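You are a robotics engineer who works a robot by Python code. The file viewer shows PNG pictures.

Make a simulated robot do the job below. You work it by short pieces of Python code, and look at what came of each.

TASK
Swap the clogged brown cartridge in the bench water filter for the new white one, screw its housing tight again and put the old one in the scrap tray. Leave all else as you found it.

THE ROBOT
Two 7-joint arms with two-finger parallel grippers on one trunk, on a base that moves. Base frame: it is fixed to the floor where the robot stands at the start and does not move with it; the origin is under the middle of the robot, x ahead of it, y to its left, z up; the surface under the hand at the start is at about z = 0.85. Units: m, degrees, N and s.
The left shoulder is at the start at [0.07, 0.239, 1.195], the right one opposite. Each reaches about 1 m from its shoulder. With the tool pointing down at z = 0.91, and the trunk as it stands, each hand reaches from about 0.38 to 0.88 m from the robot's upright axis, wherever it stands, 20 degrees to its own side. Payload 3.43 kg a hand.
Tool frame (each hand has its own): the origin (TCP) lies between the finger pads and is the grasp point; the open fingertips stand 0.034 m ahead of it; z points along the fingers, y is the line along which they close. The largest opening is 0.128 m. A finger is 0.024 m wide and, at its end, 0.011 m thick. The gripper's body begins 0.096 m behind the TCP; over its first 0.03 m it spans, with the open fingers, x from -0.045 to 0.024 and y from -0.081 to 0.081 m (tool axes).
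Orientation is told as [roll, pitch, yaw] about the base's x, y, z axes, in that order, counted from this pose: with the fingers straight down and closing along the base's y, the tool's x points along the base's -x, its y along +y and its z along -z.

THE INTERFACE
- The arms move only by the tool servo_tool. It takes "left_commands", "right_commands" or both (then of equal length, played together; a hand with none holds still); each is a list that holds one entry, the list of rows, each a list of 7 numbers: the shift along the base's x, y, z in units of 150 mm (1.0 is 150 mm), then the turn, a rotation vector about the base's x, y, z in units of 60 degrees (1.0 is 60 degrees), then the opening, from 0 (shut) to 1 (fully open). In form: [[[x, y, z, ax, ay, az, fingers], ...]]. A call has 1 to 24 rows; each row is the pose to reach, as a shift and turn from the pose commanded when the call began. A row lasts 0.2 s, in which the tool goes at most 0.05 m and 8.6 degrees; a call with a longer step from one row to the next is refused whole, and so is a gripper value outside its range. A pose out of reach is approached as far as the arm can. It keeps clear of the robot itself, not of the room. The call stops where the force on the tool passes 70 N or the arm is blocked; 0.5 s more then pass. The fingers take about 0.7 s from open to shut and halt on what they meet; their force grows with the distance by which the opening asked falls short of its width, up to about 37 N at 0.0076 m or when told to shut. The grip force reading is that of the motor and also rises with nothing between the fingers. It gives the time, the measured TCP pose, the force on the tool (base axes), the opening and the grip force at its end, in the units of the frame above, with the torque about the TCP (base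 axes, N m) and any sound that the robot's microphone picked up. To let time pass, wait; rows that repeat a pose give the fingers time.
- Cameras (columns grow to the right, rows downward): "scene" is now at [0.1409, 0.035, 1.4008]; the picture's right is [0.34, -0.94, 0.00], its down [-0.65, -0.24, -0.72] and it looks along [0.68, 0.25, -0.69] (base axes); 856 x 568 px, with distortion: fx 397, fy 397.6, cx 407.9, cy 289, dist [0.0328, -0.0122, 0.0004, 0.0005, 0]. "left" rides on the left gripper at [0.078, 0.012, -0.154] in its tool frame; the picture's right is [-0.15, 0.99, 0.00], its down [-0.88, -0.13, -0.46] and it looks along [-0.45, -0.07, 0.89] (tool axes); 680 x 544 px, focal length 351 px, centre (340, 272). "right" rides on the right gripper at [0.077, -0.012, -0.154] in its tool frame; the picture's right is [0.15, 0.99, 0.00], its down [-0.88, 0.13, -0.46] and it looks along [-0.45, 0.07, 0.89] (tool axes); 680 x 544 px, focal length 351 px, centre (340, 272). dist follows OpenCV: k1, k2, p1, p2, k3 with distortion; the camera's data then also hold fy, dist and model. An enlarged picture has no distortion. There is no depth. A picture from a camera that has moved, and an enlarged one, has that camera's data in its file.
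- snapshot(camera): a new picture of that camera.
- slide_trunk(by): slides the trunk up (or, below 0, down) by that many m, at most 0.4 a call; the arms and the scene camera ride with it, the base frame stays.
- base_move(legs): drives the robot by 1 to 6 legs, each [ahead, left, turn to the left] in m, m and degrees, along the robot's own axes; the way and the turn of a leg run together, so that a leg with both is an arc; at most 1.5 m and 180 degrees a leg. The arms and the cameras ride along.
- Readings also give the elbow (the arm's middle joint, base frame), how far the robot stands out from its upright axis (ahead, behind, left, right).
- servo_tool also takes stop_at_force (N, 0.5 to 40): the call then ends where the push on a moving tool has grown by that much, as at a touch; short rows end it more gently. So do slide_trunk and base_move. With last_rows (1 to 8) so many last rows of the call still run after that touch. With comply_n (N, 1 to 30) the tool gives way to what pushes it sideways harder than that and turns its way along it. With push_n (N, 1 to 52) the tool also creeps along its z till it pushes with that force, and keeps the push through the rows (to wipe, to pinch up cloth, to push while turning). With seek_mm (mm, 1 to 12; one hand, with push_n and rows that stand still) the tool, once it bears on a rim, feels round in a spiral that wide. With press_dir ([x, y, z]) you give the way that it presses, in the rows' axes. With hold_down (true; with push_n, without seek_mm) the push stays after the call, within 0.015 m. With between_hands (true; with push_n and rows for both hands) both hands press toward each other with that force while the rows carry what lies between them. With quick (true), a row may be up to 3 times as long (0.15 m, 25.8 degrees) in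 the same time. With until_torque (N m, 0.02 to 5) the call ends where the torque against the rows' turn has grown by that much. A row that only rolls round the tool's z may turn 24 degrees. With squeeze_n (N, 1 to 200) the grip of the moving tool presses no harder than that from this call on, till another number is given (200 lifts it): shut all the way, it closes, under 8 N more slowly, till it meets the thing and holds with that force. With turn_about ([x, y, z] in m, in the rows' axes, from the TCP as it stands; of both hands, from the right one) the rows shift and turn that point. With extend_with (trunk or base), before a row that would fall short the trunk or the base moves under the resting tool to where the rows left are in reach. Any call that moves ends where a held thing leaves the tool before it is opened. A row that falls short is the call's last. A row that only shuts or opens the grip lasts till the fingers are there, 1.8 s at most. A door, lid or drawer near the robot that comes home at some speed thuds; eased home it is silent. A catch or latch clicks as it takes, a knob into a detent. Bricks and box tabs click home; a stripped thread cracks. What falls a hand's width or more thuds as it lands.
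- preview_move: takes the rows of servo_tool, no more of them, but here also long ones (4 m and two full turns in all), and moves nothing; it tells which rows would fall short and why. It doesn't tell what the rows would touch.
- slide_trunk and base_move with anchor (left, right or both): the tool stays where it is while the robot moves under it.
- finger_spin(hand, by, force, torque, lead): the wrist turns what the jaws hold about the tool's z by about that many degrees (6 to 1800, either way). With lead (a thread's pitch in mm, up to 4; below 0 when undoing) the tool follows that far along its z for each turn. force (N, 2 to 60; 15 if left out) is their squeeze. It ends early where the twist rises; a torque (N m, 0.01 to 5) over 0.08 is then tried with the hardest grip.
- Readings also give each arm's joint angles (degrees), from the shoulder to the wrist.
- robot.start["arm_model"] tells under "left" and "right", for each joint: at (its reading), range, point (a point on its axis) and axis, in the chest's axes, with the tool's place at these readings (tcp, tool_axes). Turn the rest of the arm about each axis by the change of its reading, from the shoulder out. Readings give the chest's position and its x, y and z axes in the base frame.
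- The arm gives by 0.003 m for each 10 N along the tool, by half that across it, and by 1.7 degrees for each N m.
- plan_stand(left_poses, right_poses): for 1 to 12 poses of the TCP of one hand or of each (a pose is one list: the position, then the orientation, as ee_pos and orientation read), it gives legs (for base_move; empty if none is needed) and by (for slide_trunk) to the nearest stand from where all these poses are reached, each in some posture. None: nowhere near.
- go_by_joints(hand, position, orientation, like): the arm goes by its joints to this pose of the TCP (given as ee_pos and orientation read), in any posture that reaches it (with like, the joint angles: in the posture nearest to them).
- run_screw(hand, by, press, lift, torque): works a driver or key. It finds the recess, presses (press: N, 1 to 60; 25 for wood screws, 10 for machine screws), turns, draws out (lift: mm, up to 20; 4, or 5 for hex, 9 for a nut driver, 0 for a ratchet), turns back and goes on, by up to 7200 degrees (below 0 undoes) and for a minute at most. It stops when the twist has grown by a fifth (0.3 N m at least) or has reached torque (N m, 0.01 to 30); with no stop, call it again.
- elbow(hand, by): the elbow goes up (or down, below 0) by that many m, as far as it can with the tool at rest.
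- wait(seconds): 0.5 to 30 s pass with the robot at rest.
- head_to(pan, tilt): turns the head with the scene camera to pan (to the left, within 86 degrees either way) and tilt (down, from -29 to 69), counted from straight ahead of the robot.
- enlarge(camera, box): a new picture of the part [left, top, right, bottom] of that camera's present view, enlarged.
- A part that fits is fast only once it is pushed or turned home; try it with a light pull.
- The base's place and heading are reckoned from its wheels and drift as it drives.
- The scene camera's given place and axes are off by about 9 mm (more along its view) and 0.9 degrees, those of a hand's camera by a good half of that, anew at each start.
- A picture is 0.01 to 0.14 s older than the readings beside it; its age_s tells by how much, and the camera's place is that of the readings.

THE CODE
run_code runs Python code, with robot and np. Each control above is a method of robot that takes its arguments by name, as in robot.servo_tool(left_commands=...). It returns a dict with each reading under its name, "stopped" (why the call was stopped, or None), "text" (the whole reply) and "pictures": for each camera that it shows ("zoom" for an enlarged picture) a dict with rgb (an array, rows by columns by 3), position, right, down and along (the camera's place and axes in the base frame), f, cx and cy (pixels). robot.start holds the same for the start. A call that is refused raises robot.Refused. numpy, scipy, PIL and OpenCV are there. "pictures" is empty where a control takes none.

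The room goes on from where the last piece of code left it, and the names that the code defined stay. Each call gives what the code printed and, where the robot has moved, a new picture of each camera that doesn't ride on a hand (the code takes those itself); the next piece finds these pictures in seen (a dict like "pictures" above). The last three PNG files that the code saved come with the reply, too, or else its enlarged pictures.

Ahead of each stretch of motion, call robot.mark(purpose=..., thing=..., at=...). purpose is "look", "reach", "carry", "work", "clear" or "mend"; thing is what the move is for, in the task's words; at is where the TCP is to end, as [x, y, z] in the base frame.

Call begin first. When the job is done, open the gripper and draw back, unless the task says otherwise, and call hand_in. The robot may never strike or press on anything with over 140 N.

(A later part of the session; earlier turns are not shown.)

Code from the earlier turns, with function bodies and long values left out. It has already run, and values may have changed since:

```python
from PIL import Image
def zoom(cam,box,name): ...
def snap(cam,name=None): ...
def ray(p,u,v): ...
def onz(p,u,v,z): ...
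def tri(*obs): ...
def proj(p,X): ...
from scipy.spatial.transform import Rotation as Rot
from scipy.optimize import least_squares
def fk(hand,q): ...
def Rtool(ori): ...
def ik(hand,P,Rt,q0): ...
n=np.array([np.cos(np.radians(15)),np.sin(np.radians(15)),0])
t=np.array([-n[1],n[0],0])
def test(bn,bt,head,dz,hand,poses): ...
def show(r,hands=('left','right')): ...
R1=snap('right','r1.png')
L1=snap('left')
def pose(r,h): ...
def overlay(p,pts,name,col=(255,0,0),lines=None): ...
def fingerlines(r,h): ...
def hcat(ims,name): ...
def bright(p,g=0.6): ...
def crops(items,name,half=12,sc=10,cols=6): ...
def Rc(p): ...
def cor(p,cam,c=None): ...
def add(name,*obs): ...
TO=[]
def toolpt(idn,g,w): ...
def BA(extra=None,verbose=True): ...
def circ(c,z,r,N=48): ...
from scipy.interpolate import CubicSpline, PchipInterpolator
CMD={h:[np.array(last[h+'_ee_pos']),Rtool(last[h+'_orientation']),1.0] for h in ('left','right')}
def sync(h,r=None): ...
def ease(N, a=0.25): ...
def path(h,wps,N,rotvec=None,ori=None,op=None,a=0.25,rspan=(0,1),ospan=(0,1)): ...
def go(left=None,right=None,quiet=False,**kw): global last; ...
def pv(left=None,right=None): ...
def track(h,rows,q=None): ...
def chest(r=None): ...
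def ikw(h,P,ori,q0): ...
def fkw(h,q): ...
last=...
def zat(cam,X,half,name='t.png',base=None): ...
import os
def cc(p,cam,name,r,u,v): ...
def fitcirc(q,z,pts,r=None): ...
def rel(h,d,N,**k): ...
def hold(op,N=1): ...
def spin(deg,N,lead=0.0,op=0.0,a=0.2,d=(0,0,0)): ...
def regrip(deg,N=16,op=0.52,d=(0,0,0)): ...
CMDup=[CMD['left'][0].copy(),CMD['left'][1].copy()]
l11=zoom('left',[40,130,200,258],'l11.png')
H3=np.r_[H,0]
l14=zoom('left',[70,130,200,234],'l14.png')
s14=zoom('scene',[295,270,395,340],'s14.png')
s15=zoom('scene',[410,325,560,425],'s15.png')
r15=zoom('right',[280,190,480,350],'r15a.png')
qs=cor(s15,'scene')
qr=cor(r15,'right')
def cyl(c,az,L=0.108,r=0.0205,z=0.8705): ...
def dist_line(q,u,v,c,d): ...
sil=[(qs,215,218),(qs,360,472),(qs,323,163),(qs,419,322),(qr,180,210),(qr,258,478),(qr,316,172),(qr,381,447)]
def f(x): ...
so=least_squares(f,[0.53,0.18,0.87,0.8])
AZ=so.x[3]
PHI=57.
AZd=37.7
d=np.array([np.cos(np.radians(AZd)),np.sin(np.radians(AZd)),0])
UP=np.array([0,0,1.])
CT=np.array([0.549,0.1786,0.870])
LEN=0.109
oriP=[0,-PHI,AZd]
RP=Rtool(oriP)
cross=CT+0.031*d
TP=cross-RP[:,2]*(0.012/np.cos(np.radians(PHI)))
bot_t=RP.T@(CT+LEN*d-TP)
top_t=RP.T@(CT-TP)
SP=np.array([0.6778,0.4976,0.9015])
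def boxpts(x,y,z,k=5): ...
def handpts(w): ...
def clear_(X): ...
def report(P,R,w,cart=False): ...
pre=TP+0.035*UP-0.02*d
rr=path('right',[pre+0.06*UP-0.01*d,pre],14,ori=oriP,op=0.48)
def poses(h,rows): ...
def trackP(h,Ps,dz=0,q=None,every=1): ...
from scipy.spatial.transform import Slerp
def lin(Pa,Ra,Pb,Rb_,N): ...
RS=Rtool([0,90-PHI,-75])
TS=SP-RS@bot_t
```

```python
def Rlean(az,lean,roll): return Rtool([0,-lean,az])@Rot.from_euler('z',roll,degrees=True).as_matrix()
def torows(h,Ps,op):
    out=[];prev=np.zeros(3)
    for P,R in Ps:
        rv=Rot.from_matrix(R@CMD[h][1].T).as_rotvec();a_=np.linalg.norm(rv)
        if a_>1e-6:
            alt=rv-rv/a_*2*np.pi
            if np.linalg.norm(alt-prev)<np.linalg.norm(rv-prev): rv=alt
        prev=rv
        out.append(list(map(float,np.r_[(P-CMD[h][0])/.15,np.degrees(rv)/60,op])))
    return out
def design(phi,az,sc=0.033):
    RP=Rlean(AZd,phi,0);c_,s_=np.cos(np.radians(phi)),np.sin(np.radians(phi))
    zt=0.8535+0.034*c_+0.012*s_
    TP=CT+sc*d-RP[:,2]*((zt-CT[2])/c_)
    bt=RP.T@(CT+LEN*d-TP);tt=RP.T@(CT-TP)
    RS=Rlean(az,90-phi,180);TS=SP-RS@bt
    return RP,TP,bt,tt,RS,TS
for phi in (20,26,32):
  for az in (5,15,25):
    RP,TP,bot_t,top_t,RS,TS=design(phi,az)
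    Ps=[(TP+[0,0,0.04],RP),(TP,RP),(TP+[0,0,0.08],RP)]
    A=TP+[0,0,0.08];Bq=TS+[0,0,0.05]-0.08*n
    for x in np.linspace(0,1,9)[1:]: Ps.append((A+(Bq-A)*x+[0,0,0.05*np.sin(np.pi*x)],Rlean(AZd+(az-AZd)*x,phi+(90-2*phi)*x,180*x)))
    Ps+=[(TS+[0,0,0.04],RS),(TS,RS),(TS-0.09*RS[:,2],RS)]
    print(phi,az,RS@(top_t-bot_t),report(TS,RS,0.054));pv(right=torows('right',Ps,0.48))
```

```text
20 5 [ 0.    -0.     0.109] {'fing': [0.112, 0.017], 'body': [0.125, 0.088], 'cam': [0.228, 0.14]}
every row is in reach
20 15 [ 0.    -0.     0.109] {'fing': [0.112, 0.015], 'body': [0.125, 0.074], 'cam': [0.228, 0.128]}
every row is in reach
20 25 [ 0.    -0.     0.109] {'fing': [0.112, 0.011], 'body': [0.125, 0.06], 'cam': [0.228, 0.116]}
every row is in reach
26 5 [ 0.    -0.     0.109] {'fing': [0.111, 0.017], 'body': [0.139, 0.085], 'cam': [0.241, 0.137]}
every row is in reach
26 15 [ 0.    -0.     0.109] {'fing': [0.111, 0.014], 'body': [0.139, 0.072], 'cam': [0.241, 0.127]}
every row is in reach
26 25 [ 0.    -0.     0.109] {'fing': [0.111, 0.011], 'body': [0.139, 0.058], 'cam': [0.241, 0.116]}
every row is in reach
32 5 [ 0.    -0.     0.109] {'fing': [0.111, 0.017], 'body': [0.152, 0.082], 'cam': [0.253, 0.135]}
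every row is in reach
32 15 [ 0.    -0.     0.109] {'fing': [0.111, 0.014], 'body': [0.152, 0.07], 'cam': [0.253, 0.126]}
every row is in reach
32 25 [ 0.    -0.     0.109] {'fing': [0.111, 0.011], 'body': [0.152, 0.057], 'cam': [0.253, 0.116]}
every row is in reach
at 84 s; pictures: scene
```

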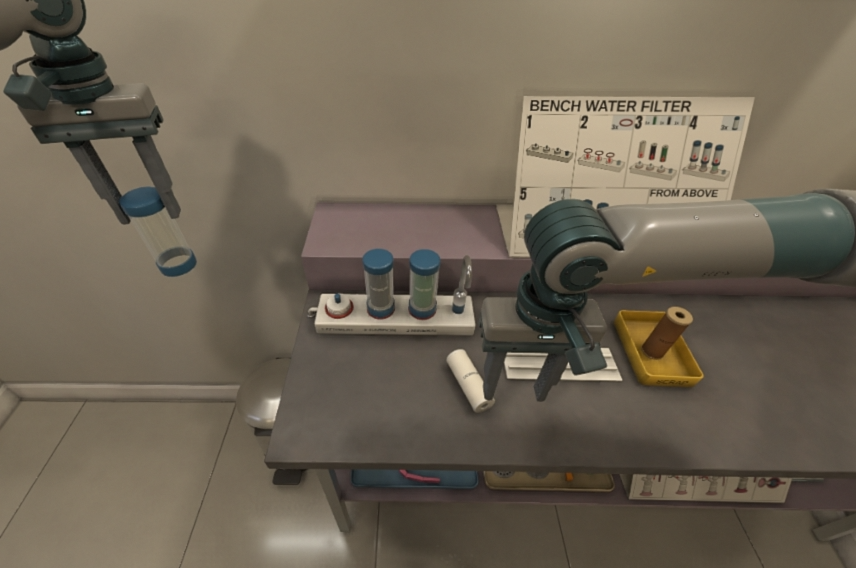

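```python
PHI=26.;AZS=12.
RP,TP,bot_t,top_t,RS,TS=design(PHI,AZS);print(TP,bot_t,top_t,TS)
sync('right')
pre=TP-0.04*RP[:,2]
rr=path('right',[pre+[-0.008,-0.006,0.045],pre],10,ori=[0,-PHI,AZd],op=0.48)
track('right',rr[1::2]);pv(right=rr)
robot.mark(purpose='mend',thing='new white cartridge, lying on the bench',at=[float(x) for x in TP])
go(right=rr)
R16=snap('right');rd16=last
r16=zat('right',CT+0.05*d,130,base=R16)
overlay(bright(cor(r16,'right'),0.8),[CT],'o.png',lines=cyl(CT,np.radians(AZd),L=LEN,z=CT[2])+fingerlines(last,'right'));os.remove('t.png')
```

```text
[0.5677 0.193  0.8893] [-0.0683 -0.      0.0548] [ 0.0297 -0.      0.007 ] [0.6589 0.4936 0.9869]
[  85.   41.  -93.  134. -100.   88.  -89.] 0.0
[  83.   41.  -96.  135. -110.   85.  -93.] 0.0
[  80.   42.  -98.  136. -122.   82.  -97.] 0.0
[  76.   43. -102.  137. -135.   78. -100.] 0.0
[  74.   44. -103.  138. -141.   76. -102.] 0.0
every row is in reach
t 86.2 stopped None
right pos [0.5538, 0.1808, 0.9269] ori [-0.1, -26.1, 37.9] F [-0.4, 0.3, -0.2] T [-0.05, -0.05, -0.04] w 0.0615 g 0.0 q [73.6, 44.8, -102.1, 138.7, -141.5, 77.2, -101.9]
  > right joints allow a turn about the tool's z of: [330.0, -100.0]
at 86 s; pictures: scene, o.png
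```

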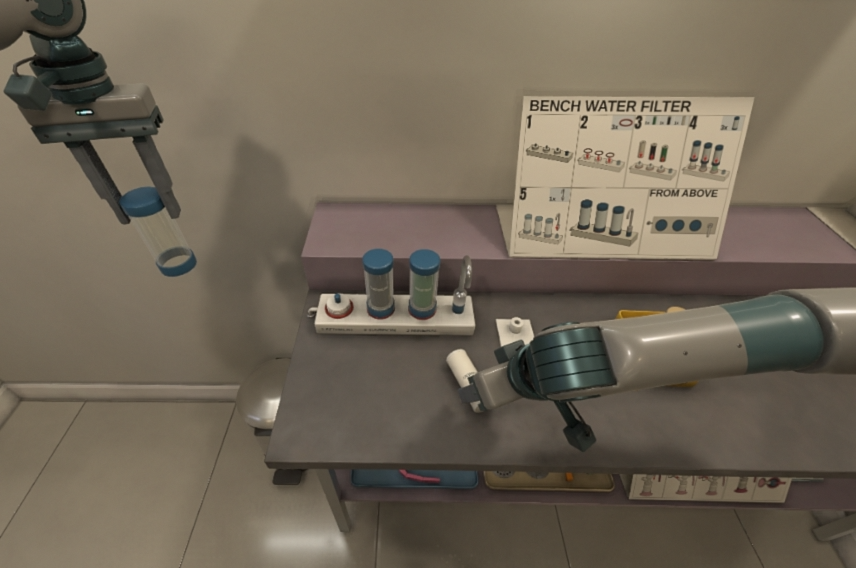

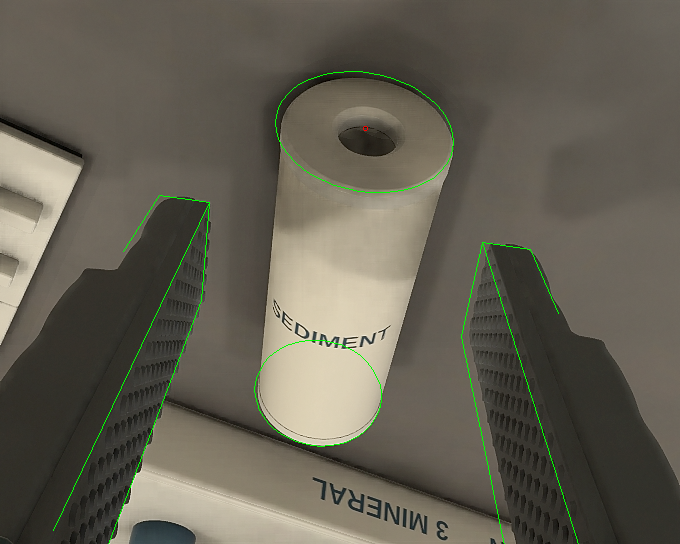

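```python
dl=TP-np.array(last['right_ee_pos'])+0.001*d
r=go(right=rel('right',dl,5,a=0),stop_at_force=6)
r17a=zoom('right',[230,150,450,326],'r17a.png')
go(right=hold(0,2),squeeze_n=30)
rdP=last
r17b=zoom('right',[230,150,450,326],'r17b.png');R17=snap('right','r17.png')
```

```text
t 88.5 stopped None
right pos [0.5676, 0.1955, 0.8877] ori [-0.2, -26.0, 38.0] F [-0.3, 0.5, -0.2] T [-0.03, 0.0, 0.0] w 0.0615 g 0.1 q [70.6, 42.6, -104.0, 132.5, -145.2, 73.4, -102.8]
  > right joints allow a turn about the tool's z of: [340.0, -100.0]
t 89.7 stopped None
right pos [0.5684, 0.196, 0.8872] ori [-0.3, -26.1, 38.0] F [0.6, 0.0, -0.5] T [-0.01, 0.0, 0.02] w 0.0379 g 29.0 q [70.6, 42.5, -104.0, 132.5, -145.4, 73.6, -102.8]
  > right joints allow a turn about the tool's z of: [340.0, -100.0]
at 90 s; pictures: scene, r17a.png, r17b.png, r17.png
```

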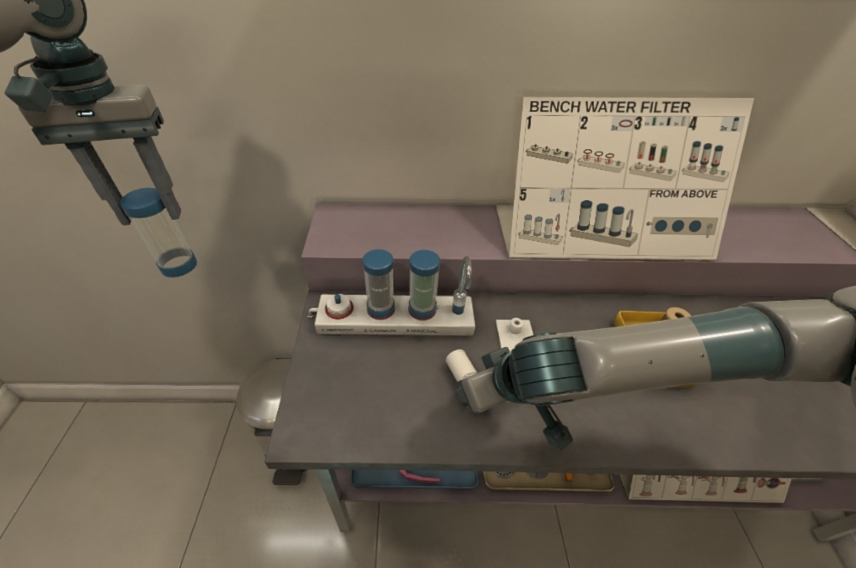

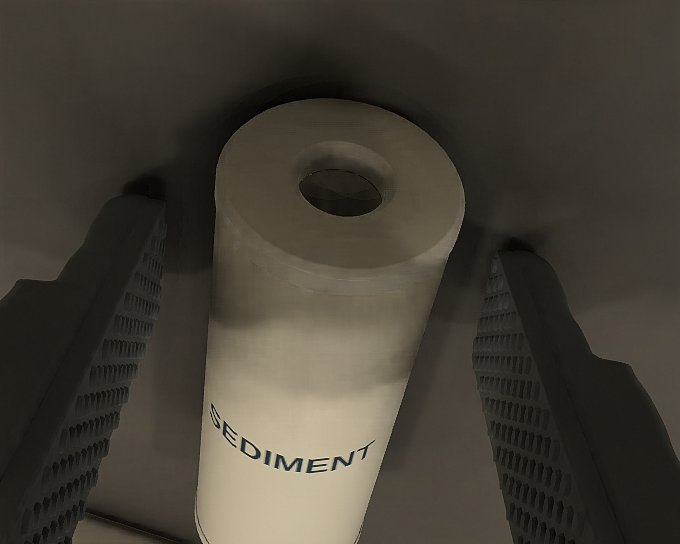

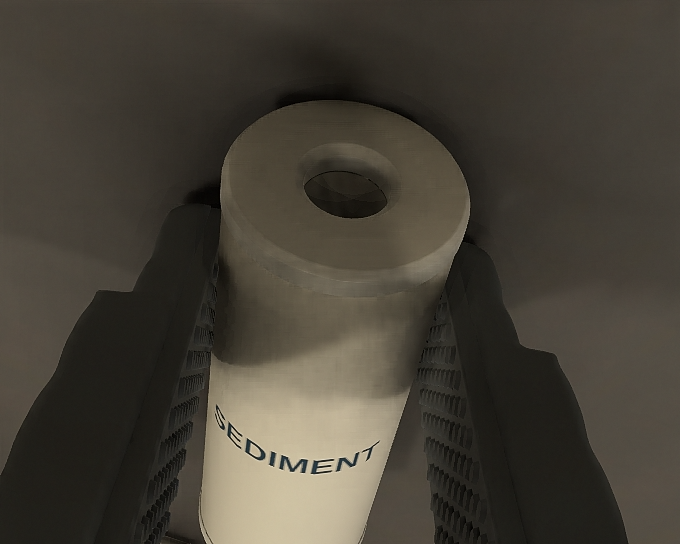

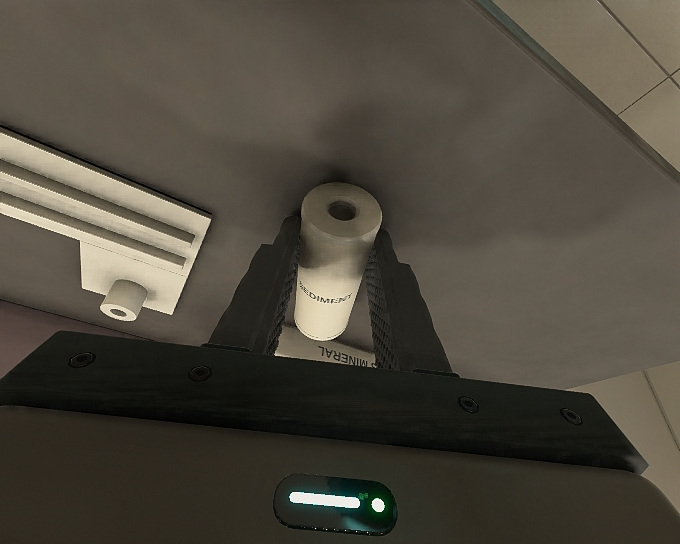

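```python
def toolcam(p,h):
    # camera in the tool frame, from the calibration pair
    ref,rd=(R1,TO[4][3]) if h=='right' else (L1,TO[0][3])
    q=cor(ref,h);P,R=pose(rd,h);o=dict(p)
    o['position']=R.T@(q['position']-P)
    for k in ('right','down','along'): o[k]=R.T@q[k]
    return o
def ring(c,ax,r,N=48):
    e1=np.cross(ax,[0.3,0.9,0.1]);e1/=np.linalg.norm(e1);e2=np.cross(ax,e1);a_=np.linspace(0,2*np.pi,N+1)
    return c+r*(np.outer(np.cos(a_),e1)+np.outer(np.sin(a_),e2))
P,R=pose(rdP,'right')
ax_t=np.array([np.cos(np.radians(26.1)),0,-np.sin(np.radians(26.1))]) # bottom -> top, tool axes
qt=toolcam(r17b,'right')
def f(x):
    c=np.array([x[0],x[1],x[2]]);e=proj(qt,ring(c-ax_t*0.0012,ax_t,0.0205));e2=proj(qt,ring(c,ax_t,0.019))
    return [e[:,0].min()-220.5,e[:,0].max()-470.5,e[:,1].min()-100,e2[:,1].max()-269.5,((P+R@c)[2]-0.8700)*2000]
so=least_squares(f,top_t);print(so.x,so.fun,top_t,P+R@so.x)
top_t=so.x.copy();bot_t=top_t-ax_t*0.109
overlay(bright(qt,0.7),[top_t],'o.png',lines=[ring(top_t-ax_t*0.0012,ax_t,0.0205),ring(top_t,ax_t,0.019),ring(top_t,ax_t,0.0085),ring(bot_t,ax_t,0.0205)])
RS=Rlean(AZS,90-26.1,180);print(RS@ax_t)
TS=SP-RS@bot_t;print(TS)
A=CMD['right'][0]+[0,0,0.07];Bq=TS+[0,0,0.045]
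def carry(x): 
    base=A+(Bq-A)*x;return (base+np.array([0,0,0.05*np.sin(np.pi*x)])-n*0.07*np.sin(np.pi*x**1.5),Rlean(AZd+(AZS-AZd)*x,PHI+(90-26.1-PHI)*x,180*x))
for x in np.linspace(0,1,11): P_,R_=carry(x);print(round(x,1),P_,report(P_,R_,0.038,True), round(float((P_+R_@bot_t)@n),3))
```

```text
[0.0296 0.0001 0.0063] [-2.77    2.7545  0.1841  0.5287 -2.9059] [ 0.0297 -0.      0.007 ] [0.5496 0.1813 0.8685]
[0. 0. 1.]
[0.6595 0.4938 0.9866]
0.0 [0.5684 0.1951 0.9577] {'fing': [0.072, 0.09], 'body': [0.183, 0.117], 'cam': [0.182, 0.219], 'cart': [0.069, 0.033]} 0.678
0.1 [0.5708 0.2232 0.9805] {'fing': [0.091, 0.081], 'body': [0.19, 0.12], 'cam': [0.193, 0.218], 'cart': [0.091, 0.022]} 0.695
0.2 [0.5679 0.2498 1.0019] {'fing': [0.108, 0.082], 'body': [0.195, 0.129], 'cam': [0.208, 0.222], 'cart': [0.113, 0.021]} 0.698
0.3 [0.5624 0.2758 1.0203] {'fing': [0.124, 0.086], 'body': [0.198, 0.142], 'cam': [0.224, 0.231], 'cart': [0.132, 0.027]} 0.691
0.4 [0.5566 0.3017 1.0348] {'fing': [0.138, 0.093], 'body': [0.202, 0.156], 'cam': [0.241, 0.242], 'cart': [0.138, 0.036]} 0.68
0.5 [0.5534 0.3282 1.0447] {'fing': [0.149, 0.095], 'body': [0.205, 0.165], 'cam': [0.262, 0.252], 'cart': [0.137, 0.051]} 0.669
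0.6 [0.5559 0.3563 1.0496] {'fing': [0.153, 0.084], 'body': [0.195, 0.166], 'cam': [0.272, 0.253], 'cart': [0.131, 0.067]} 0.664
0.7 [0.567  0.3867 1.0499] {'fing': [0.154, 0.068], 'body': [0.185, 0.16], 'cam': [0.28, 0.24], 'cart': [0.121, 0.067]} 0.671
0.8 [0.5886 0.4199 1.0462] {'fing': [0.155, 0.043], 'body': [0.18, 0.15], 'cam': [0.285, 0.219], 'cart': [0.109, 0.039]} 0.693
0.9 [0.6205 0.4559 1.0397] {'fing': [0.155, 0.017], 'body': [0.179, 0.137], 'cam': [0.287, 0.19], 'cart': [0.101, 0.015]} 0.732
1.0 [0.6595 0.4938 1.0316] {'fing': [0.156, 0.026], 'body': [0.183, 0.095], 'cam': [0.286, 0.158], 'cart': [0.097, 0.036]} 0.783
at 90 s; pictures: o.png
```

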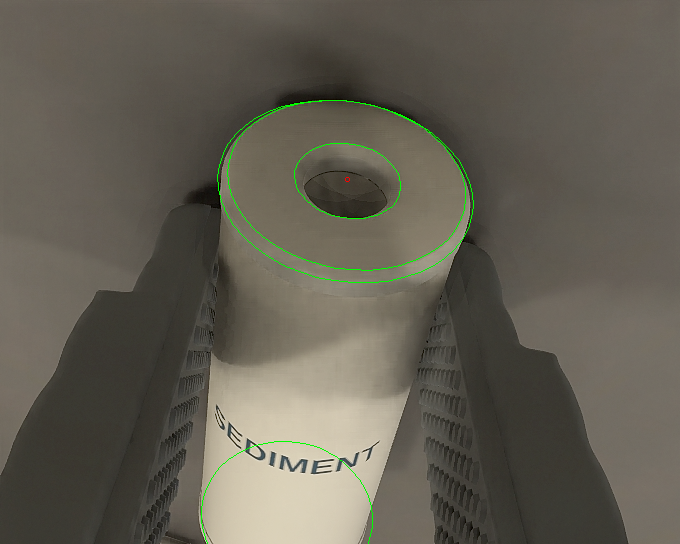

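```python
P0=CMD['right'][0];print(P0@n,P0@t,TS@n,TS@t)
W=lambda a,b,z:a*n+b*t+z*UP
def Rx(x): return Rlean(AZd+(AZS-AZd)*x,PHI+(90-26.1-PHI)*x,180*x)
xs=np.r_[0,0,0.01,0.03,np.linspace(0.06,0.80,20)]
xs[-1]-=0.02
pw=PchipInterpolator([0,0.2,0.55,1],np.array([P0,W(0.592,0.06,0.975),W(0.59,0.15,1.035),W(0.615,0.255,1.045)]))
ss=ease(24,0.1)
Ps1=[(pw(s_),Rx(x)) for s_,x in zip(ss,xs)]
pw2=PchipInterpolator([0,0.45,1],np.array([Ps1[-1][0],W(0.68,TS@t-0.004,1.042),TS+[0,0,0.04]]))
s2=ease(11,0.25);x2=xs[-1]+(1-xs[-1])*np.r_[ease(7,0.2),np.ones(4)]
Ps2=[(pw2(s_),Rx(x)) for s_,x in zip(s2,x2)]
for P_,R_ in (Ps1+Ps2)[::2]: print(P_,report(P_,R_,0.038,True))
r1_=torows('right',Ps1,0.0)
print('max step',max(np.degrees(Rot.from_matrix(a_[1]@b_[1].T).magnitude()) for a_,b_ in zip((Ps1+Ps2)[1:],(Ps1+Ps2)[:-1])))
pv(right=r1_);pv(right=torows('right',Ps1[1::2]+Ps2+[(TS,RS)],0.0))
trackP('right',Ps1+Ps2,every=3);
```

```text
0.5995603557061627 0.04135631947072182 0.764869332014859 0.30626197013293716
[0.5679 0.1954 0.8928] {'fing': [0.007, 0.09], 'body': [0.119, 0.117], 'cam': [0.118, 0.219], 'cart': [0.004, 0.033]}
[0.5636 0.1994 0.9305] {'fing': [0.044, 0.092], 'body': [0.155, 0.12], 'cam': [0.154, 0.222], 'cart': [0.041, 0.036]}
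[0.5579 0.2084 0.9681] {'fing': [0.08, 0.097], 'body': [0.184, 0.13], 'cam': [0.188, 0.231], 'cart': [0.078, 0.038]}
[0.551  0.2223 0.9919] {'fing': [0.101, 0.102], 'body': [0.195, 0.144], 'cam': [0.207, 0.24], 'cart': [0.102, 0.042]}
[0.5426 0.2449 1.0118] {'fing': [0.118, 0.106], 'body': [0.202, 0.157], 'cam': [0.224, 0.249], 'cart': [0.124, 0.046]}
[0.5351 0.2715 1.0267] {'fing': [0.131, 0.112], 'body': [0.206, 0.169], 'cam': [0.237, 0.258], 'cart': [0.138, 0.053]}
[0.5311 0.2967 1.0348] {'fing': [0.138, 0.116], 'body': [0.205, 0.177], 'cam': [0.245, 0.265], 'cart': [0.14, 0.06]}
[0.53   0.3192 1.0383] {'fing': [0.142, 0.118], 'body': [0.203, 0.18], 'cam': [0.252, 0.27], 'cart': [0.136, 0.068]}
[0.5292 0.3415 1.0412] {'fing': [0.145, 0.112], 'body': [0.197, 0.181], 'cam': [0.26, 0.274], 'cart': [0.131, 0.08]}
[0.5285 0.3637 1.0433] {'fing': [0.147, 0.105], 'body': [0.188, 0.184], 'cam': [0.266, 0.271], 'cart': [0.124, 0.095]}
[0.5282 0.3858 1.0446] {'fing': [0.149, 0.101], 'body': [0.182, 0.189], 'cam': [0.273, 0.268], 'cart': [0.117, 0.102]}
[0.528  0.4032 1.045 ] {'fing': [0.152, 0.1], 'body': [0.178, 0.198], 'cam': [0.28, 0.267], 'cart': [0.111, 0.101]}
[0.5302 0.4094 1.045 ] {'fing': [0.153, 0.097], 'body': [0.178, 0.2], 'cam': [0.283, 0.265], 'cart': [0.109, 0.099]}
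[0.5485 0.4387 1.0443] {'fing': [0.157, 0.081], 'body': [0.181, 0.2], 'cam': [0.29, 0.249], 'cart': [0.105, 0.08]}
[0.5773 0.4672 1.0421] {'fing': [0.161, 0.06], 'body': [0.187, 0.174], 'cam': [0.293, 0.225], 'cart': [0.104, 0.064]}
[0.6101 0.4834 1.0375] {'fing': [0.162, 0.039], 'body': [0.189, 0.143], 'cam': [0.292, 0.196], 'cart': [0.102, 0.051]}
[0.6451 0.4929 1.03  ] {'fing': [0.154, 0.028], 'body': [0.182, 0.107], 'cam': [0.284, 0.167], 'cart': [0.095, 0.04]}
[0.6595 0.4938 1.0266] {'fing': [0.151, 0.025], 'body': [0.178, 0.092], 'cam': [0.281, 0.155], 'cart': [0.091, 0.036]}
max step 8.0373383176456
every row is in reach
every row is in reach
[  71.   42. -104.  132. -144.   74. -103.] 0.0 elbow [ 0.57 -0.19  1.17]
[  75.   42.  -99.  138. -138.   80.  -95.] 0.0 elbow [ 0.58 -0.18  1.2 ]
[  70.   38.  -88.  141. -138.   91.  -75.] 3.6 elbow [ 0.58 -0.16  1.17]
[  58.   27.  -71.  141. -144.  109.  -58.] 10.5 elbow [ 0.56 -0.09  1.09]
[  64.   21.  -80.  141. -148.  112.  -27.] 2.3 elbow [ 0.58 -0.04  1.12]
[  71.   16.  -90.  138. -150.  112.    6.] 0.0 elbow [0.6  0.01 1.16]
[  78.    9.  -98.  134. -151.  112.   37.] 0.0 elbow [0.6  0.06 1.2 ]
[  84.    2. -104.  129. -150.  112.   68.] 0.0 elbow [0.6  0.11 1.23]
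[  86.   -1. -108.  126. -149.  112.   86.] 0.0 elbow [0.59 0.13 1.25]
[  83.   -4. -106.  115. -156.  111.  100.] 0.0 elbow [0.58 0.15 1.23]
[  81.   -5. -105.  105. -161.  107.  112.] 0.0 elbow [0.58 0.16 1.21]
[  82.   -4. -106.   98. -161.   99.  110.] 0.0 elbow [0.58 0.15 1.22]
[  82.   -4. -106.   98. -161.   98.  110.] 0.0 elbow [0.58 0.15 1.22]
at 90 s; pictures: scene
```

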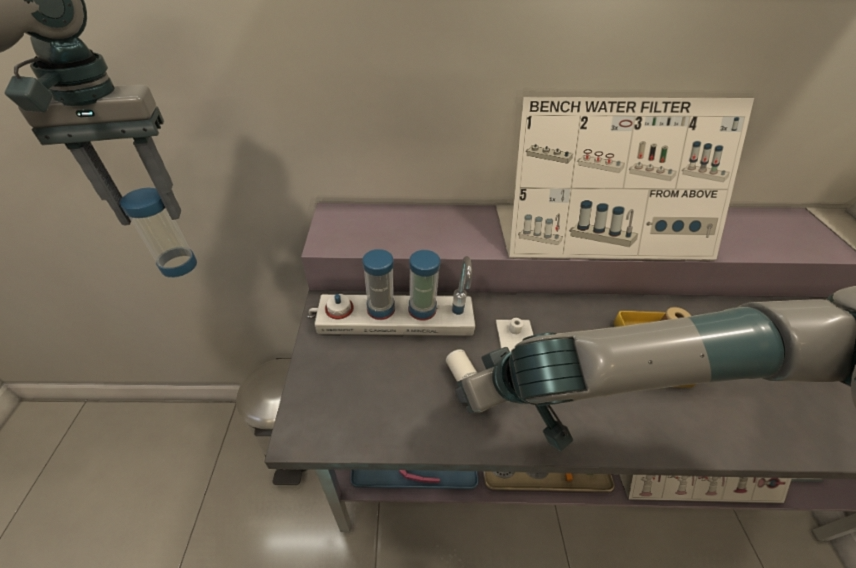

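```python
def Rx(x): return Rlean(AZd+(AZS-AZd)*min(1,x*1.15),PHI+(90-26.1-PHI)*x**3,180*x)
Ps1=[(pw(s_),Rx(x)) for s_,x in zip(ss,xs)]
s2=ease(12,0.25);x2=xs[-1]+(1-xs[-1])*np.r_[ease(9,0.2),np.ones(3)]
Ps2=[(pw2(s_),Rx(x)) for s_,x in zip(s2,x2)]
mins={}
for P_,R_ in (Ps1+Ps2)[4:]:
    for k,v in report(P_,R_,0.038,True).items(): mins[k]=np.minimum(mins.get(k,[9,9]),v)
print(mins)
ms=max(np.degrees(Rot.from_matrix(a_[1]@b_[1].T).magnitude()) for a_,b_ in zip((Ps1+Ps2)[1:],(Ps1+Ps2)[:-1]));print('max step',ms)
txt=robot.preview_move(right_commands=[torows('right',Ps1[2::3]+Ps2+[(TS,RS)],0.0)])['text'];print(txt)
trackP('right',Ps1+Ps2,every=4)
if ms<8.55 and txt.startswith('every') and mins['cart'][1]>0.025:
    robot.mark(purpose='carry',thing='new white cartridge to the spigot',at=[float(x) for x in TS])
    r=go(right=torows('right',Ps1,0.0))
    r18=zoom('right',[230,150,450,326],'r18.png')
    if not r['stopped']:
        go(right=torows('right',Ps2,0.0))
        r19=zoom('right',[230,150,450,326],'t.png');R19=snap('right','r19.png');l19=zoom('left',[20,130,200,274],'l19.png');os.remove('t.png')
```

```text
{'fing': array([0.08 , 0.025]), 'body': array([0.178, 0.092]), 'cam': array([0.194, 0.155]), 'cart': array([0.078, 0.036])}
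max step 8.275772674690474
every row is in reach
[  71.   42. -104.  132. -144.   74. -103.] 0.0 elbow [ 0.57 -0.19  1.17]
[  76.   40.  -96.  138. -134.   83.  -89.] 0.0 elbow [ 0.58 -0.17  1.2 ]
[  75.   32.  -87.  139. -129.   96.  -55.] 0.0 elbow [ 0.6  -0.11  1.19]
[  71.   21.  -80.  136. -129.  108.  -22.] 0.0 elbow [ 0.6  -0.04  1.16]
[  71.   14.  -81.  131. -134.  112.   12.] 0.0 elbow [0.6  0.02 1.16]
[  77.    6.  -89.  126. -138.  112.   50.] 0.0 elbow [0.6  0.08 1.19]
[  81.    2.  -96.  123. -140.  112.   77.] 0.0 elbow [0.59 0.11 1.22]
[  79.   -3.  -98.  111. -152.  111.   93.] 0.0 elbow [0.58 0.15 1.21]
[  81.   -4. -106.  101. -161.  103.  111.] 0.0 elbow [0.58 0.16 1.22]
[  82.   -4. -106.   98. -161.   98.  110.] 0.0 elbow [0.58 0.15 1.22]
t 95.0 stopped None
right pos [0.5279, 0.4061, 1.0453] ori [31.5, 32.1, -116.2] F [-0.3, -0.8, -0.9] T [-0.01, 0.01, -0.03] w 0.0379 g 28.9 q [93.9, -0.7, -106.6, 124.3, -131.4, 101.0, 87.6]
  > right joints allow a turn about the tool's z of: [100.0, -160.0]
t 98.3 stopped None
right pos [0.6582, 0.4957, 1.0262] ori [0.1, 63.6, -167.7] F [-0.6, 0.1, -0.3] T [0.03, 0.01, 0.03] w 0.0379 g 28.7 q [92.4, -7.4, -117.4, 98.9, -150.0, 93.1, 123.2]
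  > right joints allow a turn about the tool's z of: [60.0, -320.0]
at 98 s; pictures: scene, r18.png, r19.png, l19.png
```

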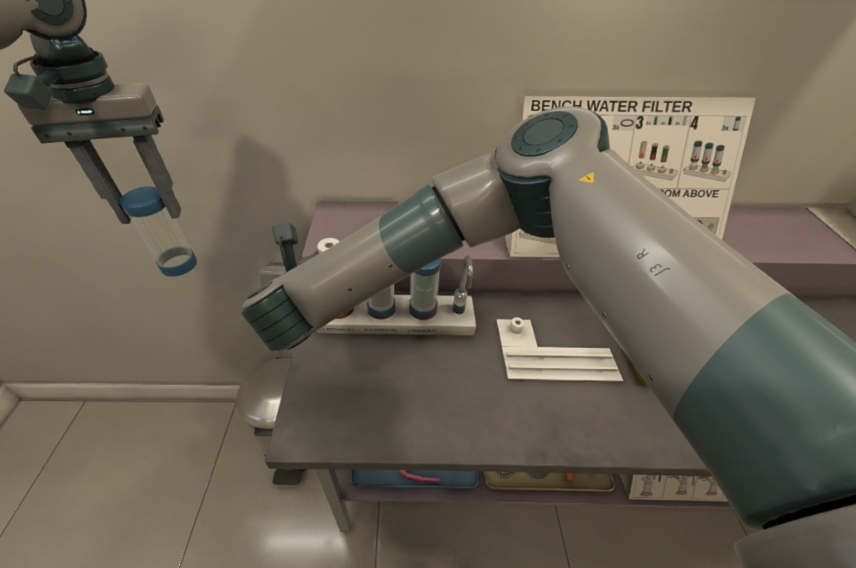

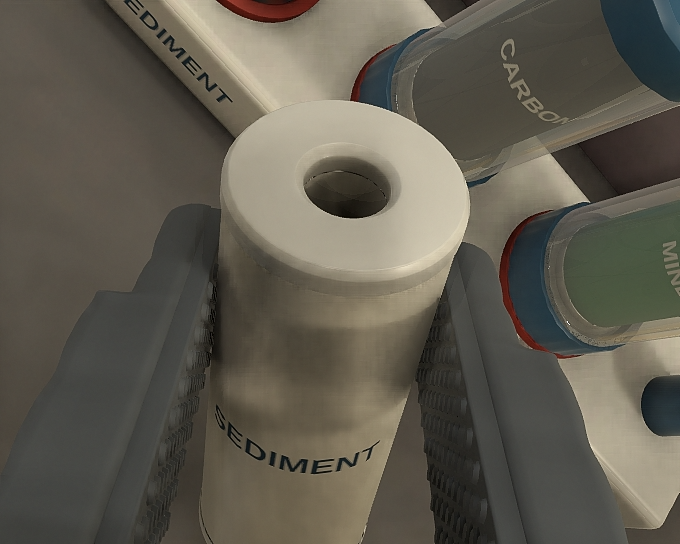

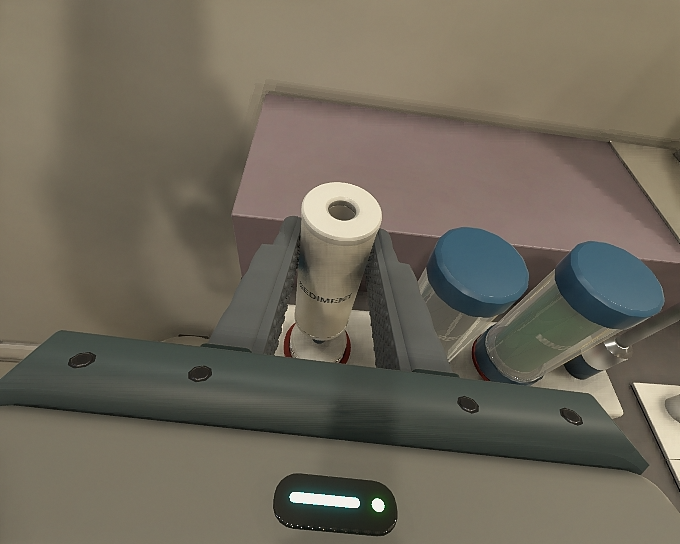

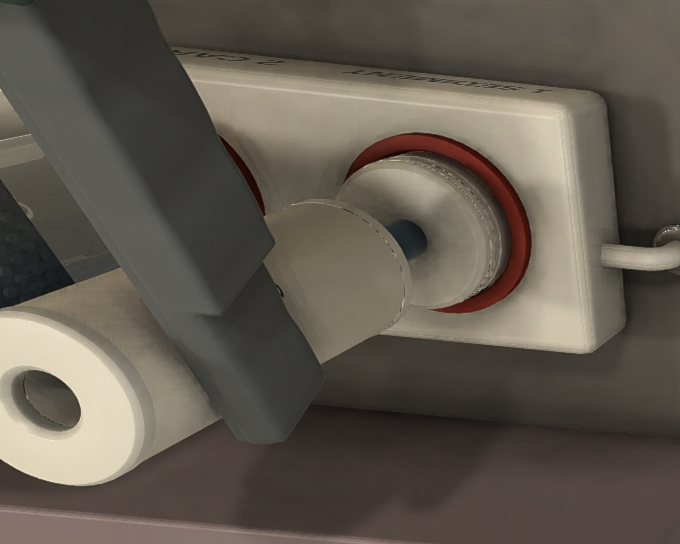

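```python
r20=zoom('right',[262,285,377,377],'t.png');l20=zoom('left',[65,150,180,242],'t.png');os.remove('t.png')
P,R=pose(last,'right');Bw=P+R@bot_t;print('bottom',Bw,'axis',R@ax_t,'spigot',SP)
def ov(q,Bw,SPx):
    return overlay(bright(q,0.8),[],'t.png',lines=[circ(Bw,Bw[2]+0.001,0.0202),circ(SPx,0.9015,0.0065),circ(SPx,0.9005,0.0235),circ(SPx,0.884,0.029)])
hcat([ov(cor(r20,'right'),Bw,SP),ov(cor(l20,'left'),Bw,SP)],'o.png');os.remove('t.png')
hcat([Image.fromarray(r20['rgb']),Image.fromarray(l20['rgb'])],'raw.png')
```

```text
bottom [0.676  0.4994 0.941 ] axis [0.005  0.0019 1.    ] spigot [0.6778 0.4976 0.9015]
at 98 s; pictures: o.png, raw.png
```

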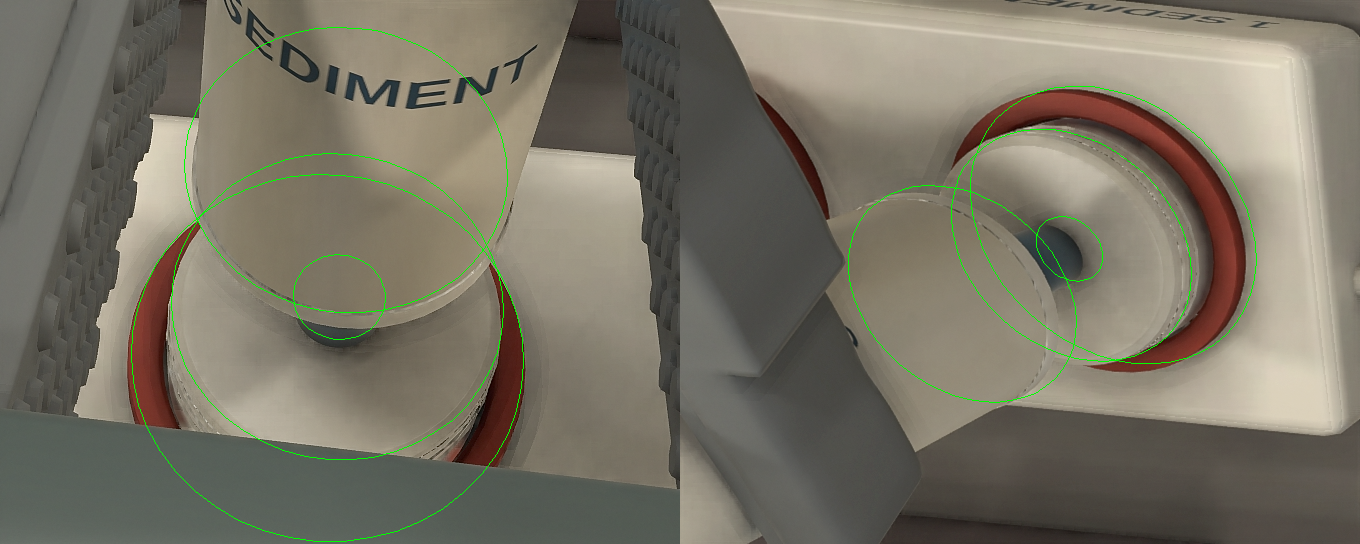

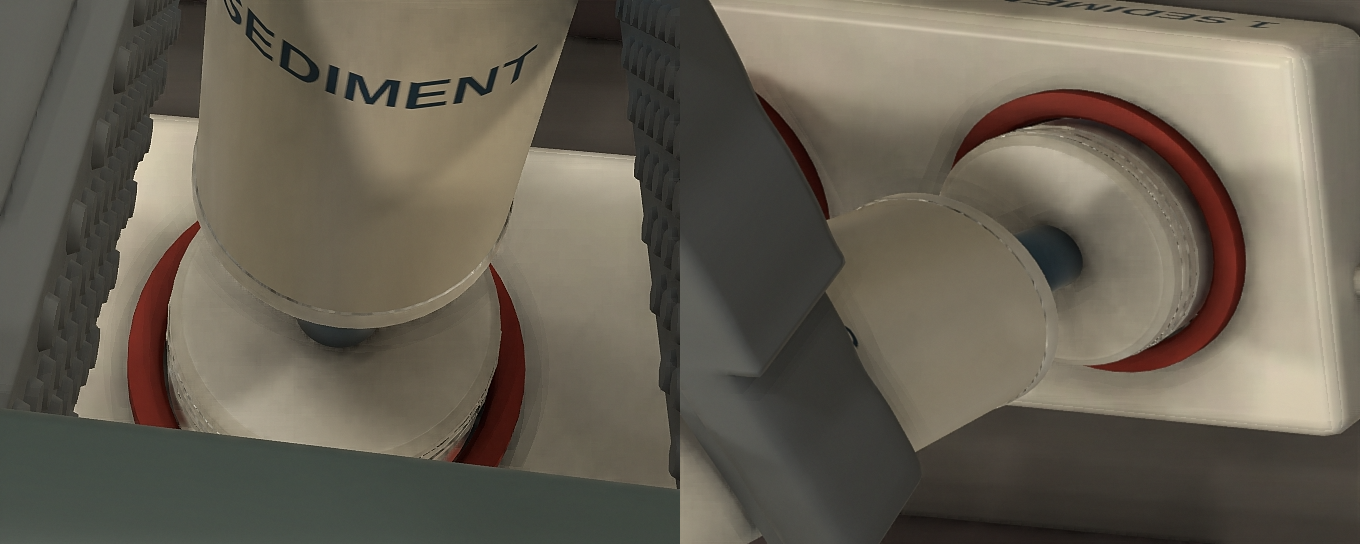

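```python
def edge_res(q,pts,c,z,r,sh=(0,0)):
    e=proj(q,circ(c,z,r,720))+sh
    cen=e.mean(0);out=[]
    for p_ in np.array(pts,float):
        i=np.argmin(np.linalg.norm(e-p_,axis=1));tn=e[(i+1)%720]-e[i-1];nn=np.array([tn[1],-tn[0]]);nn/=np.linalg.norm(nn)+1e-9
        if nn@(e[i]-cen)<0: nn=-nn
        out.append(nn@(p_-e[i]))
    return out
qr=cor(r20,'right');ql=cor(l20,'left')
rc=[(193,185),(212,245),(260,296),(320,322),(368,328),(420,318),(465,293),(497,250)]
rs=[(299,320),(315,340),(340,346),(365,340),(378,329)]
ro=[(128,370),(140,298),(170,250),(195,224),(524,365),(515,310),(492,265),(512,430),(134,420)]
lc=[(195,200),(240,193),(290,207),(335,238),(365,280),(377,325),(370,365),(345,395)]
ls_=[(360,226),(385,233),(402,255),(398,275),(385,284)]
lo=[(275,160),(320,108),(390,89),(470,110),(535,170),(565,255),(540,335),(460,372)]
def f(x):
    Bx=x[:3];S=x[3:5];zs,rsp,zo,ro_,rcb=x[5:10];s1=x[10:12];s2=x[12:14]
    return np.r_[edge_res(qr,rc,Bx,Bx[2],rcb,s1),edge_res(ql,lc,Bx,Bx[2],rcb,s2),edge_res(qr,rs,S,zs,rsp,s1),edge_res(ql,ls_,S,zs,rsp,s2),edge_res(qr,ro,S,zo,ro_,s1),edge_res(ql,lo,S,zo,ro_,s2),s1/5,s2/5,(rcb-0.02)/0.0003]
so=least_squares(f,np.r_[Bw,SP[:2],0.9015,0.006,0.884,0.029,0.02,0,0,0,0],x_scale=np.r_[np.full(10,1e-3),np.ones(4)],diff_step=None)
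print(so.x,np.abs(so.fun).max());off=so.x[3:5]-so.x[:2];print('shift needed',off,'n,t',off@n[:2],off@t[:2],'gap',so.x[2]-so.x[5])
```

```text
[  0.6762   0.4969   0.9394   0.6773   0.4959   0.9005   0.0061   0.8818
   0.0297   0.0202 -10.0889  -0.4441 -11.8506  13.0777] 4.787026563811381
shift needed [ 0.001 -0.001] n,t 0.000739657749647194 -0.001237611711125862 gap 0.03894014298701576
at 98 s; pictures: none, as the robot has not moved
```

```python
robot.mark(purpose='work',thing='new white cartridge onto the spigot',at=[0.659,0.4947,0.987])
zs_=[0.005,0.010,0.015,0.019,0.023,0.027,0.031,0.035,0.038,0.041,0.043]
rows=[[0.001*min(1,z/0.01)/.15,-0.001*min(1,z/0.01)/.15,-z/.15,0,0,0,0.0] for z in zs_]
r=go(right=rows,stop_at_force=5)
r21=zoom('right',[230,150,450,366],'r21.png');l21=zoom('left',[40,130,200,258],'l21.png')
```

```text
t 101.2 stopped stopped in row 11 (right hand): the force on the tool changed by as much as was asked; the commanded pose now lies on the row's line, as far along as the tool got
right pos [0.6607, 0.4933, 0.9907] ori [0.3, 63.6, -167.7] F [0.6, 0.2, 1.4] T [-0.02, -0.05, -0.02] w 0.0379 g 28.8 q [88.4, -8.2, -120.3, 95.9, -153.3, 91.9, 124.6]
  > right joints allow a turn about the tool's z of: [60.0, -320.0]
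  > stopped in row 11 (right hand): the force on the tool changed by as much as was asked; the commanded pose now lies on the row's line, as far along as the tool got
at 101 s; pictures: scene, r21.png, l21.png
```

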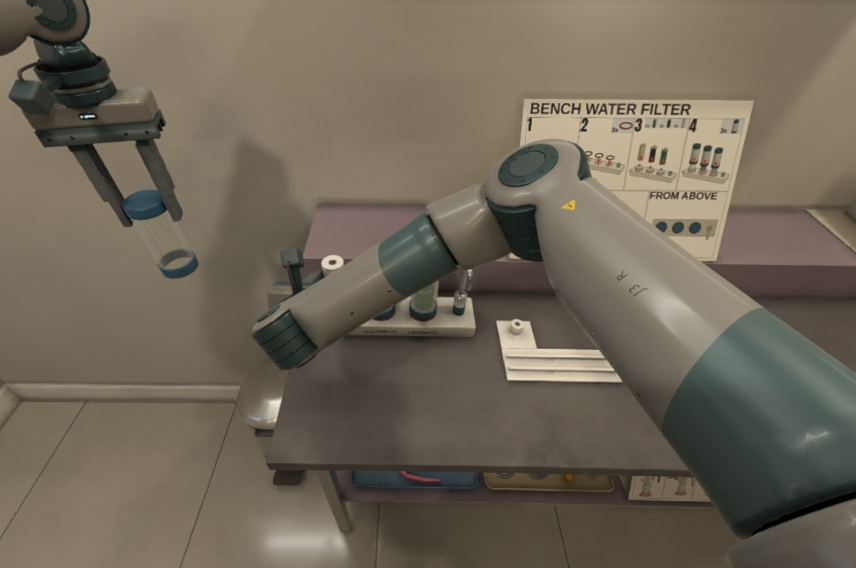

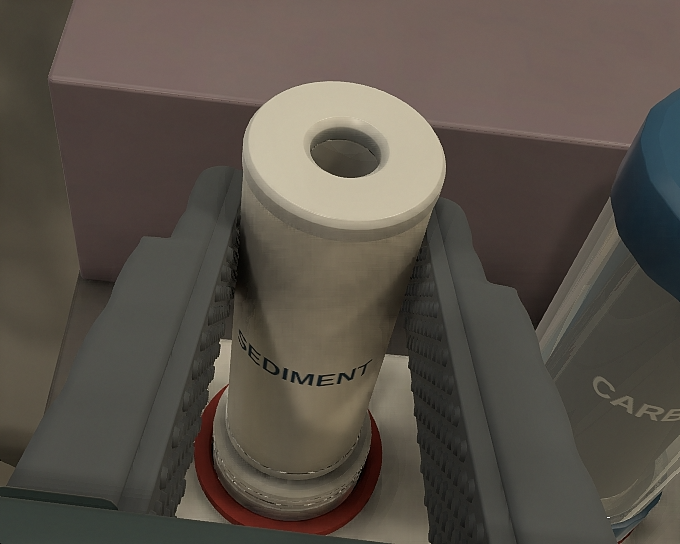

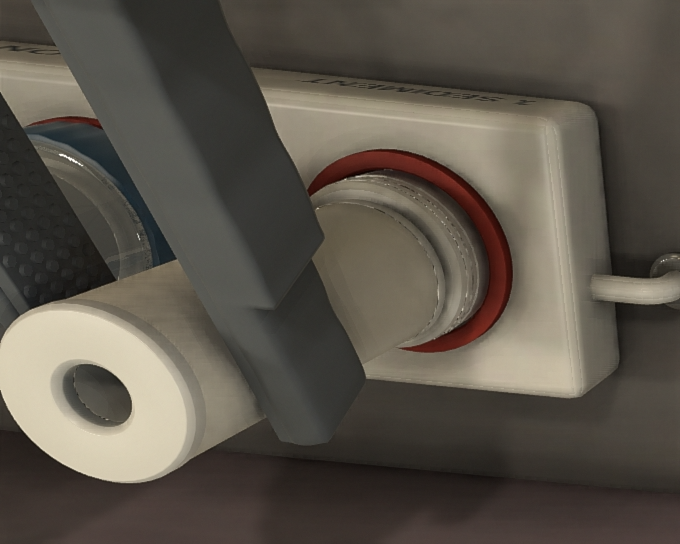

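```python
r=go(right=rel('right',[0,0,-0.005],4,a=0),stop_at_force=10)
l22=zoom('left',[40,130,200,258],'l22.png')
a_=Image.fromarray(l11['rgb']);b_=Image.fromarray(l22['rgb']);Image.blend(a_,b_,0.5).save('blend.png')
```

```text
t 102.7 stopped stopped in row 4 (right hand): the force on the tool changed by as much as was asked; the commanded pose now lies on the row's line, as far along as the tool got
right pos [0.6606, 0.4932, 0.9907] ori [0.2, 63.6, -167.7] F [-1.0, -0.4, 1.0] T [0.02, -0.04, 0.03] w 0.0379 g 28.1 q [88.4, -8.1, -120.2, 96.0, -153.5, 92.0, 124.6]
  > right joints allow a turn about the tool's z of: [60.0, -320.0]
  > stopped in row 4 (right hand): the force on the tool changed by as much as was asked; the commanded pose now lies on the row's line, as far along as the tool got
at 103 s; pictures: scene, l22.png, blend.png
```

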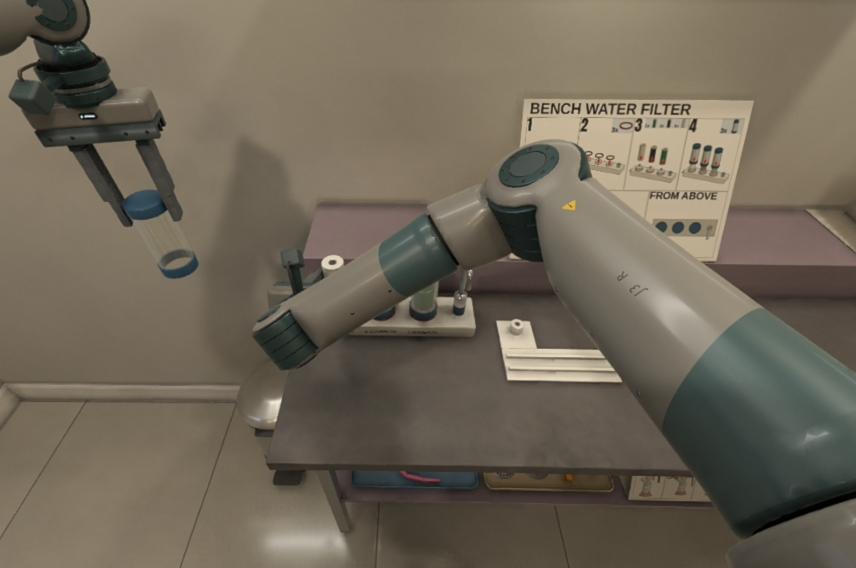

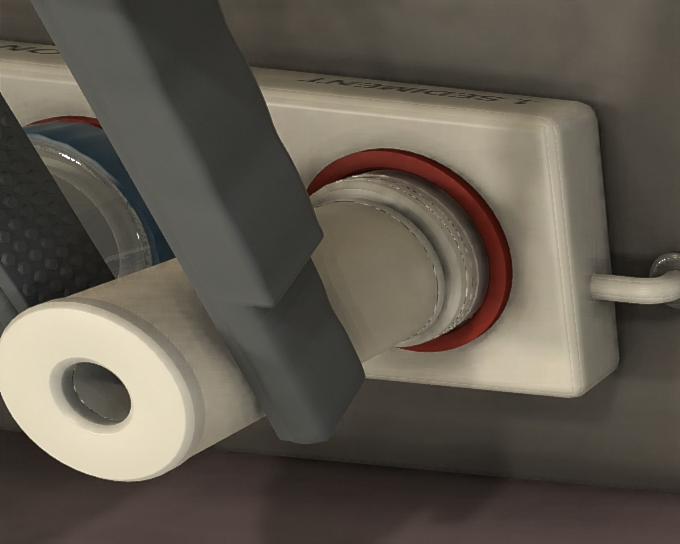

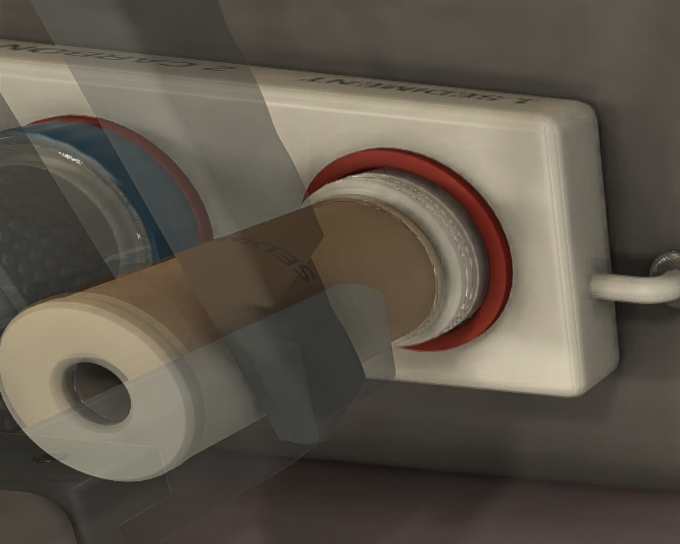

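```python
P0,R0_=CMD['right'][0],CMD['right'][1];zt=R0_[:,2]
pw3=PchipInterpolator([0,0.22,0.45,1],np.array([P0,P0-0.075*zt,W(0.66,0.26,1.06),W(0.65,0.02,1.12)]))
s3=ease(20,0.2)
Rend=Rlean(12,25,150)
sl=Slerp([0,1],Rot.from_matrix([R0_,Rend]))
Ps3=[(pw3(s_),sl(np.clip((s_-0.2)/0.8,0,1)).as_matrix()) for s_ in s3]
rr=torows('right',Ps3,0.43)
mins={}
for P_,R_ in Ps3:
    for k,v in report(P_,R_,0.055).items(): mins[k]=np.minimum(mins.get(k,[9,9]),v)
print(mins)
lr=hold(0,7)+path('left',[CMDup[0]+[0,0,0.0]],13,rotvec=np.degrees(Rot.from_matrix(CMDup[1]@CMD['left'][1].T).as_rotvec()))
pv(lr,rr)
txt=robot.preview_move(left_commands=[lr],right_commands=[rr])['text']
if txt.startswith('every'):
    robot.mark(purpose='clear',thing='new white cartridge',at=[float(x) for x in Ps3[-1][0]])
    go(right=hold(0.43,2))
    l23=zoom('left',[40,130,200,258],'l23.png')
```

```text
{'fing': array([0.116, 0.016]), 'body': array([0.144, 0.079]), 'cam': array([0.247, 0.133])}
every row is in reach
t 103.5 stopped None
right pos [0.6614, 0.4926, 0.9882] ori [0.3, 63.5, -167.5] F [0.1, 0.1, -0.1] T [0.03, 0.0, -0.03] w 0.0551 g 0.0 q [88.3, -8.0, -120.2, 96.1, -153.5, 91.9, 124.6]
  > right joints allow a turn about the tool's z of: [60.0, -320.0]
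at 104 s; pictures: scene, l23.png
```

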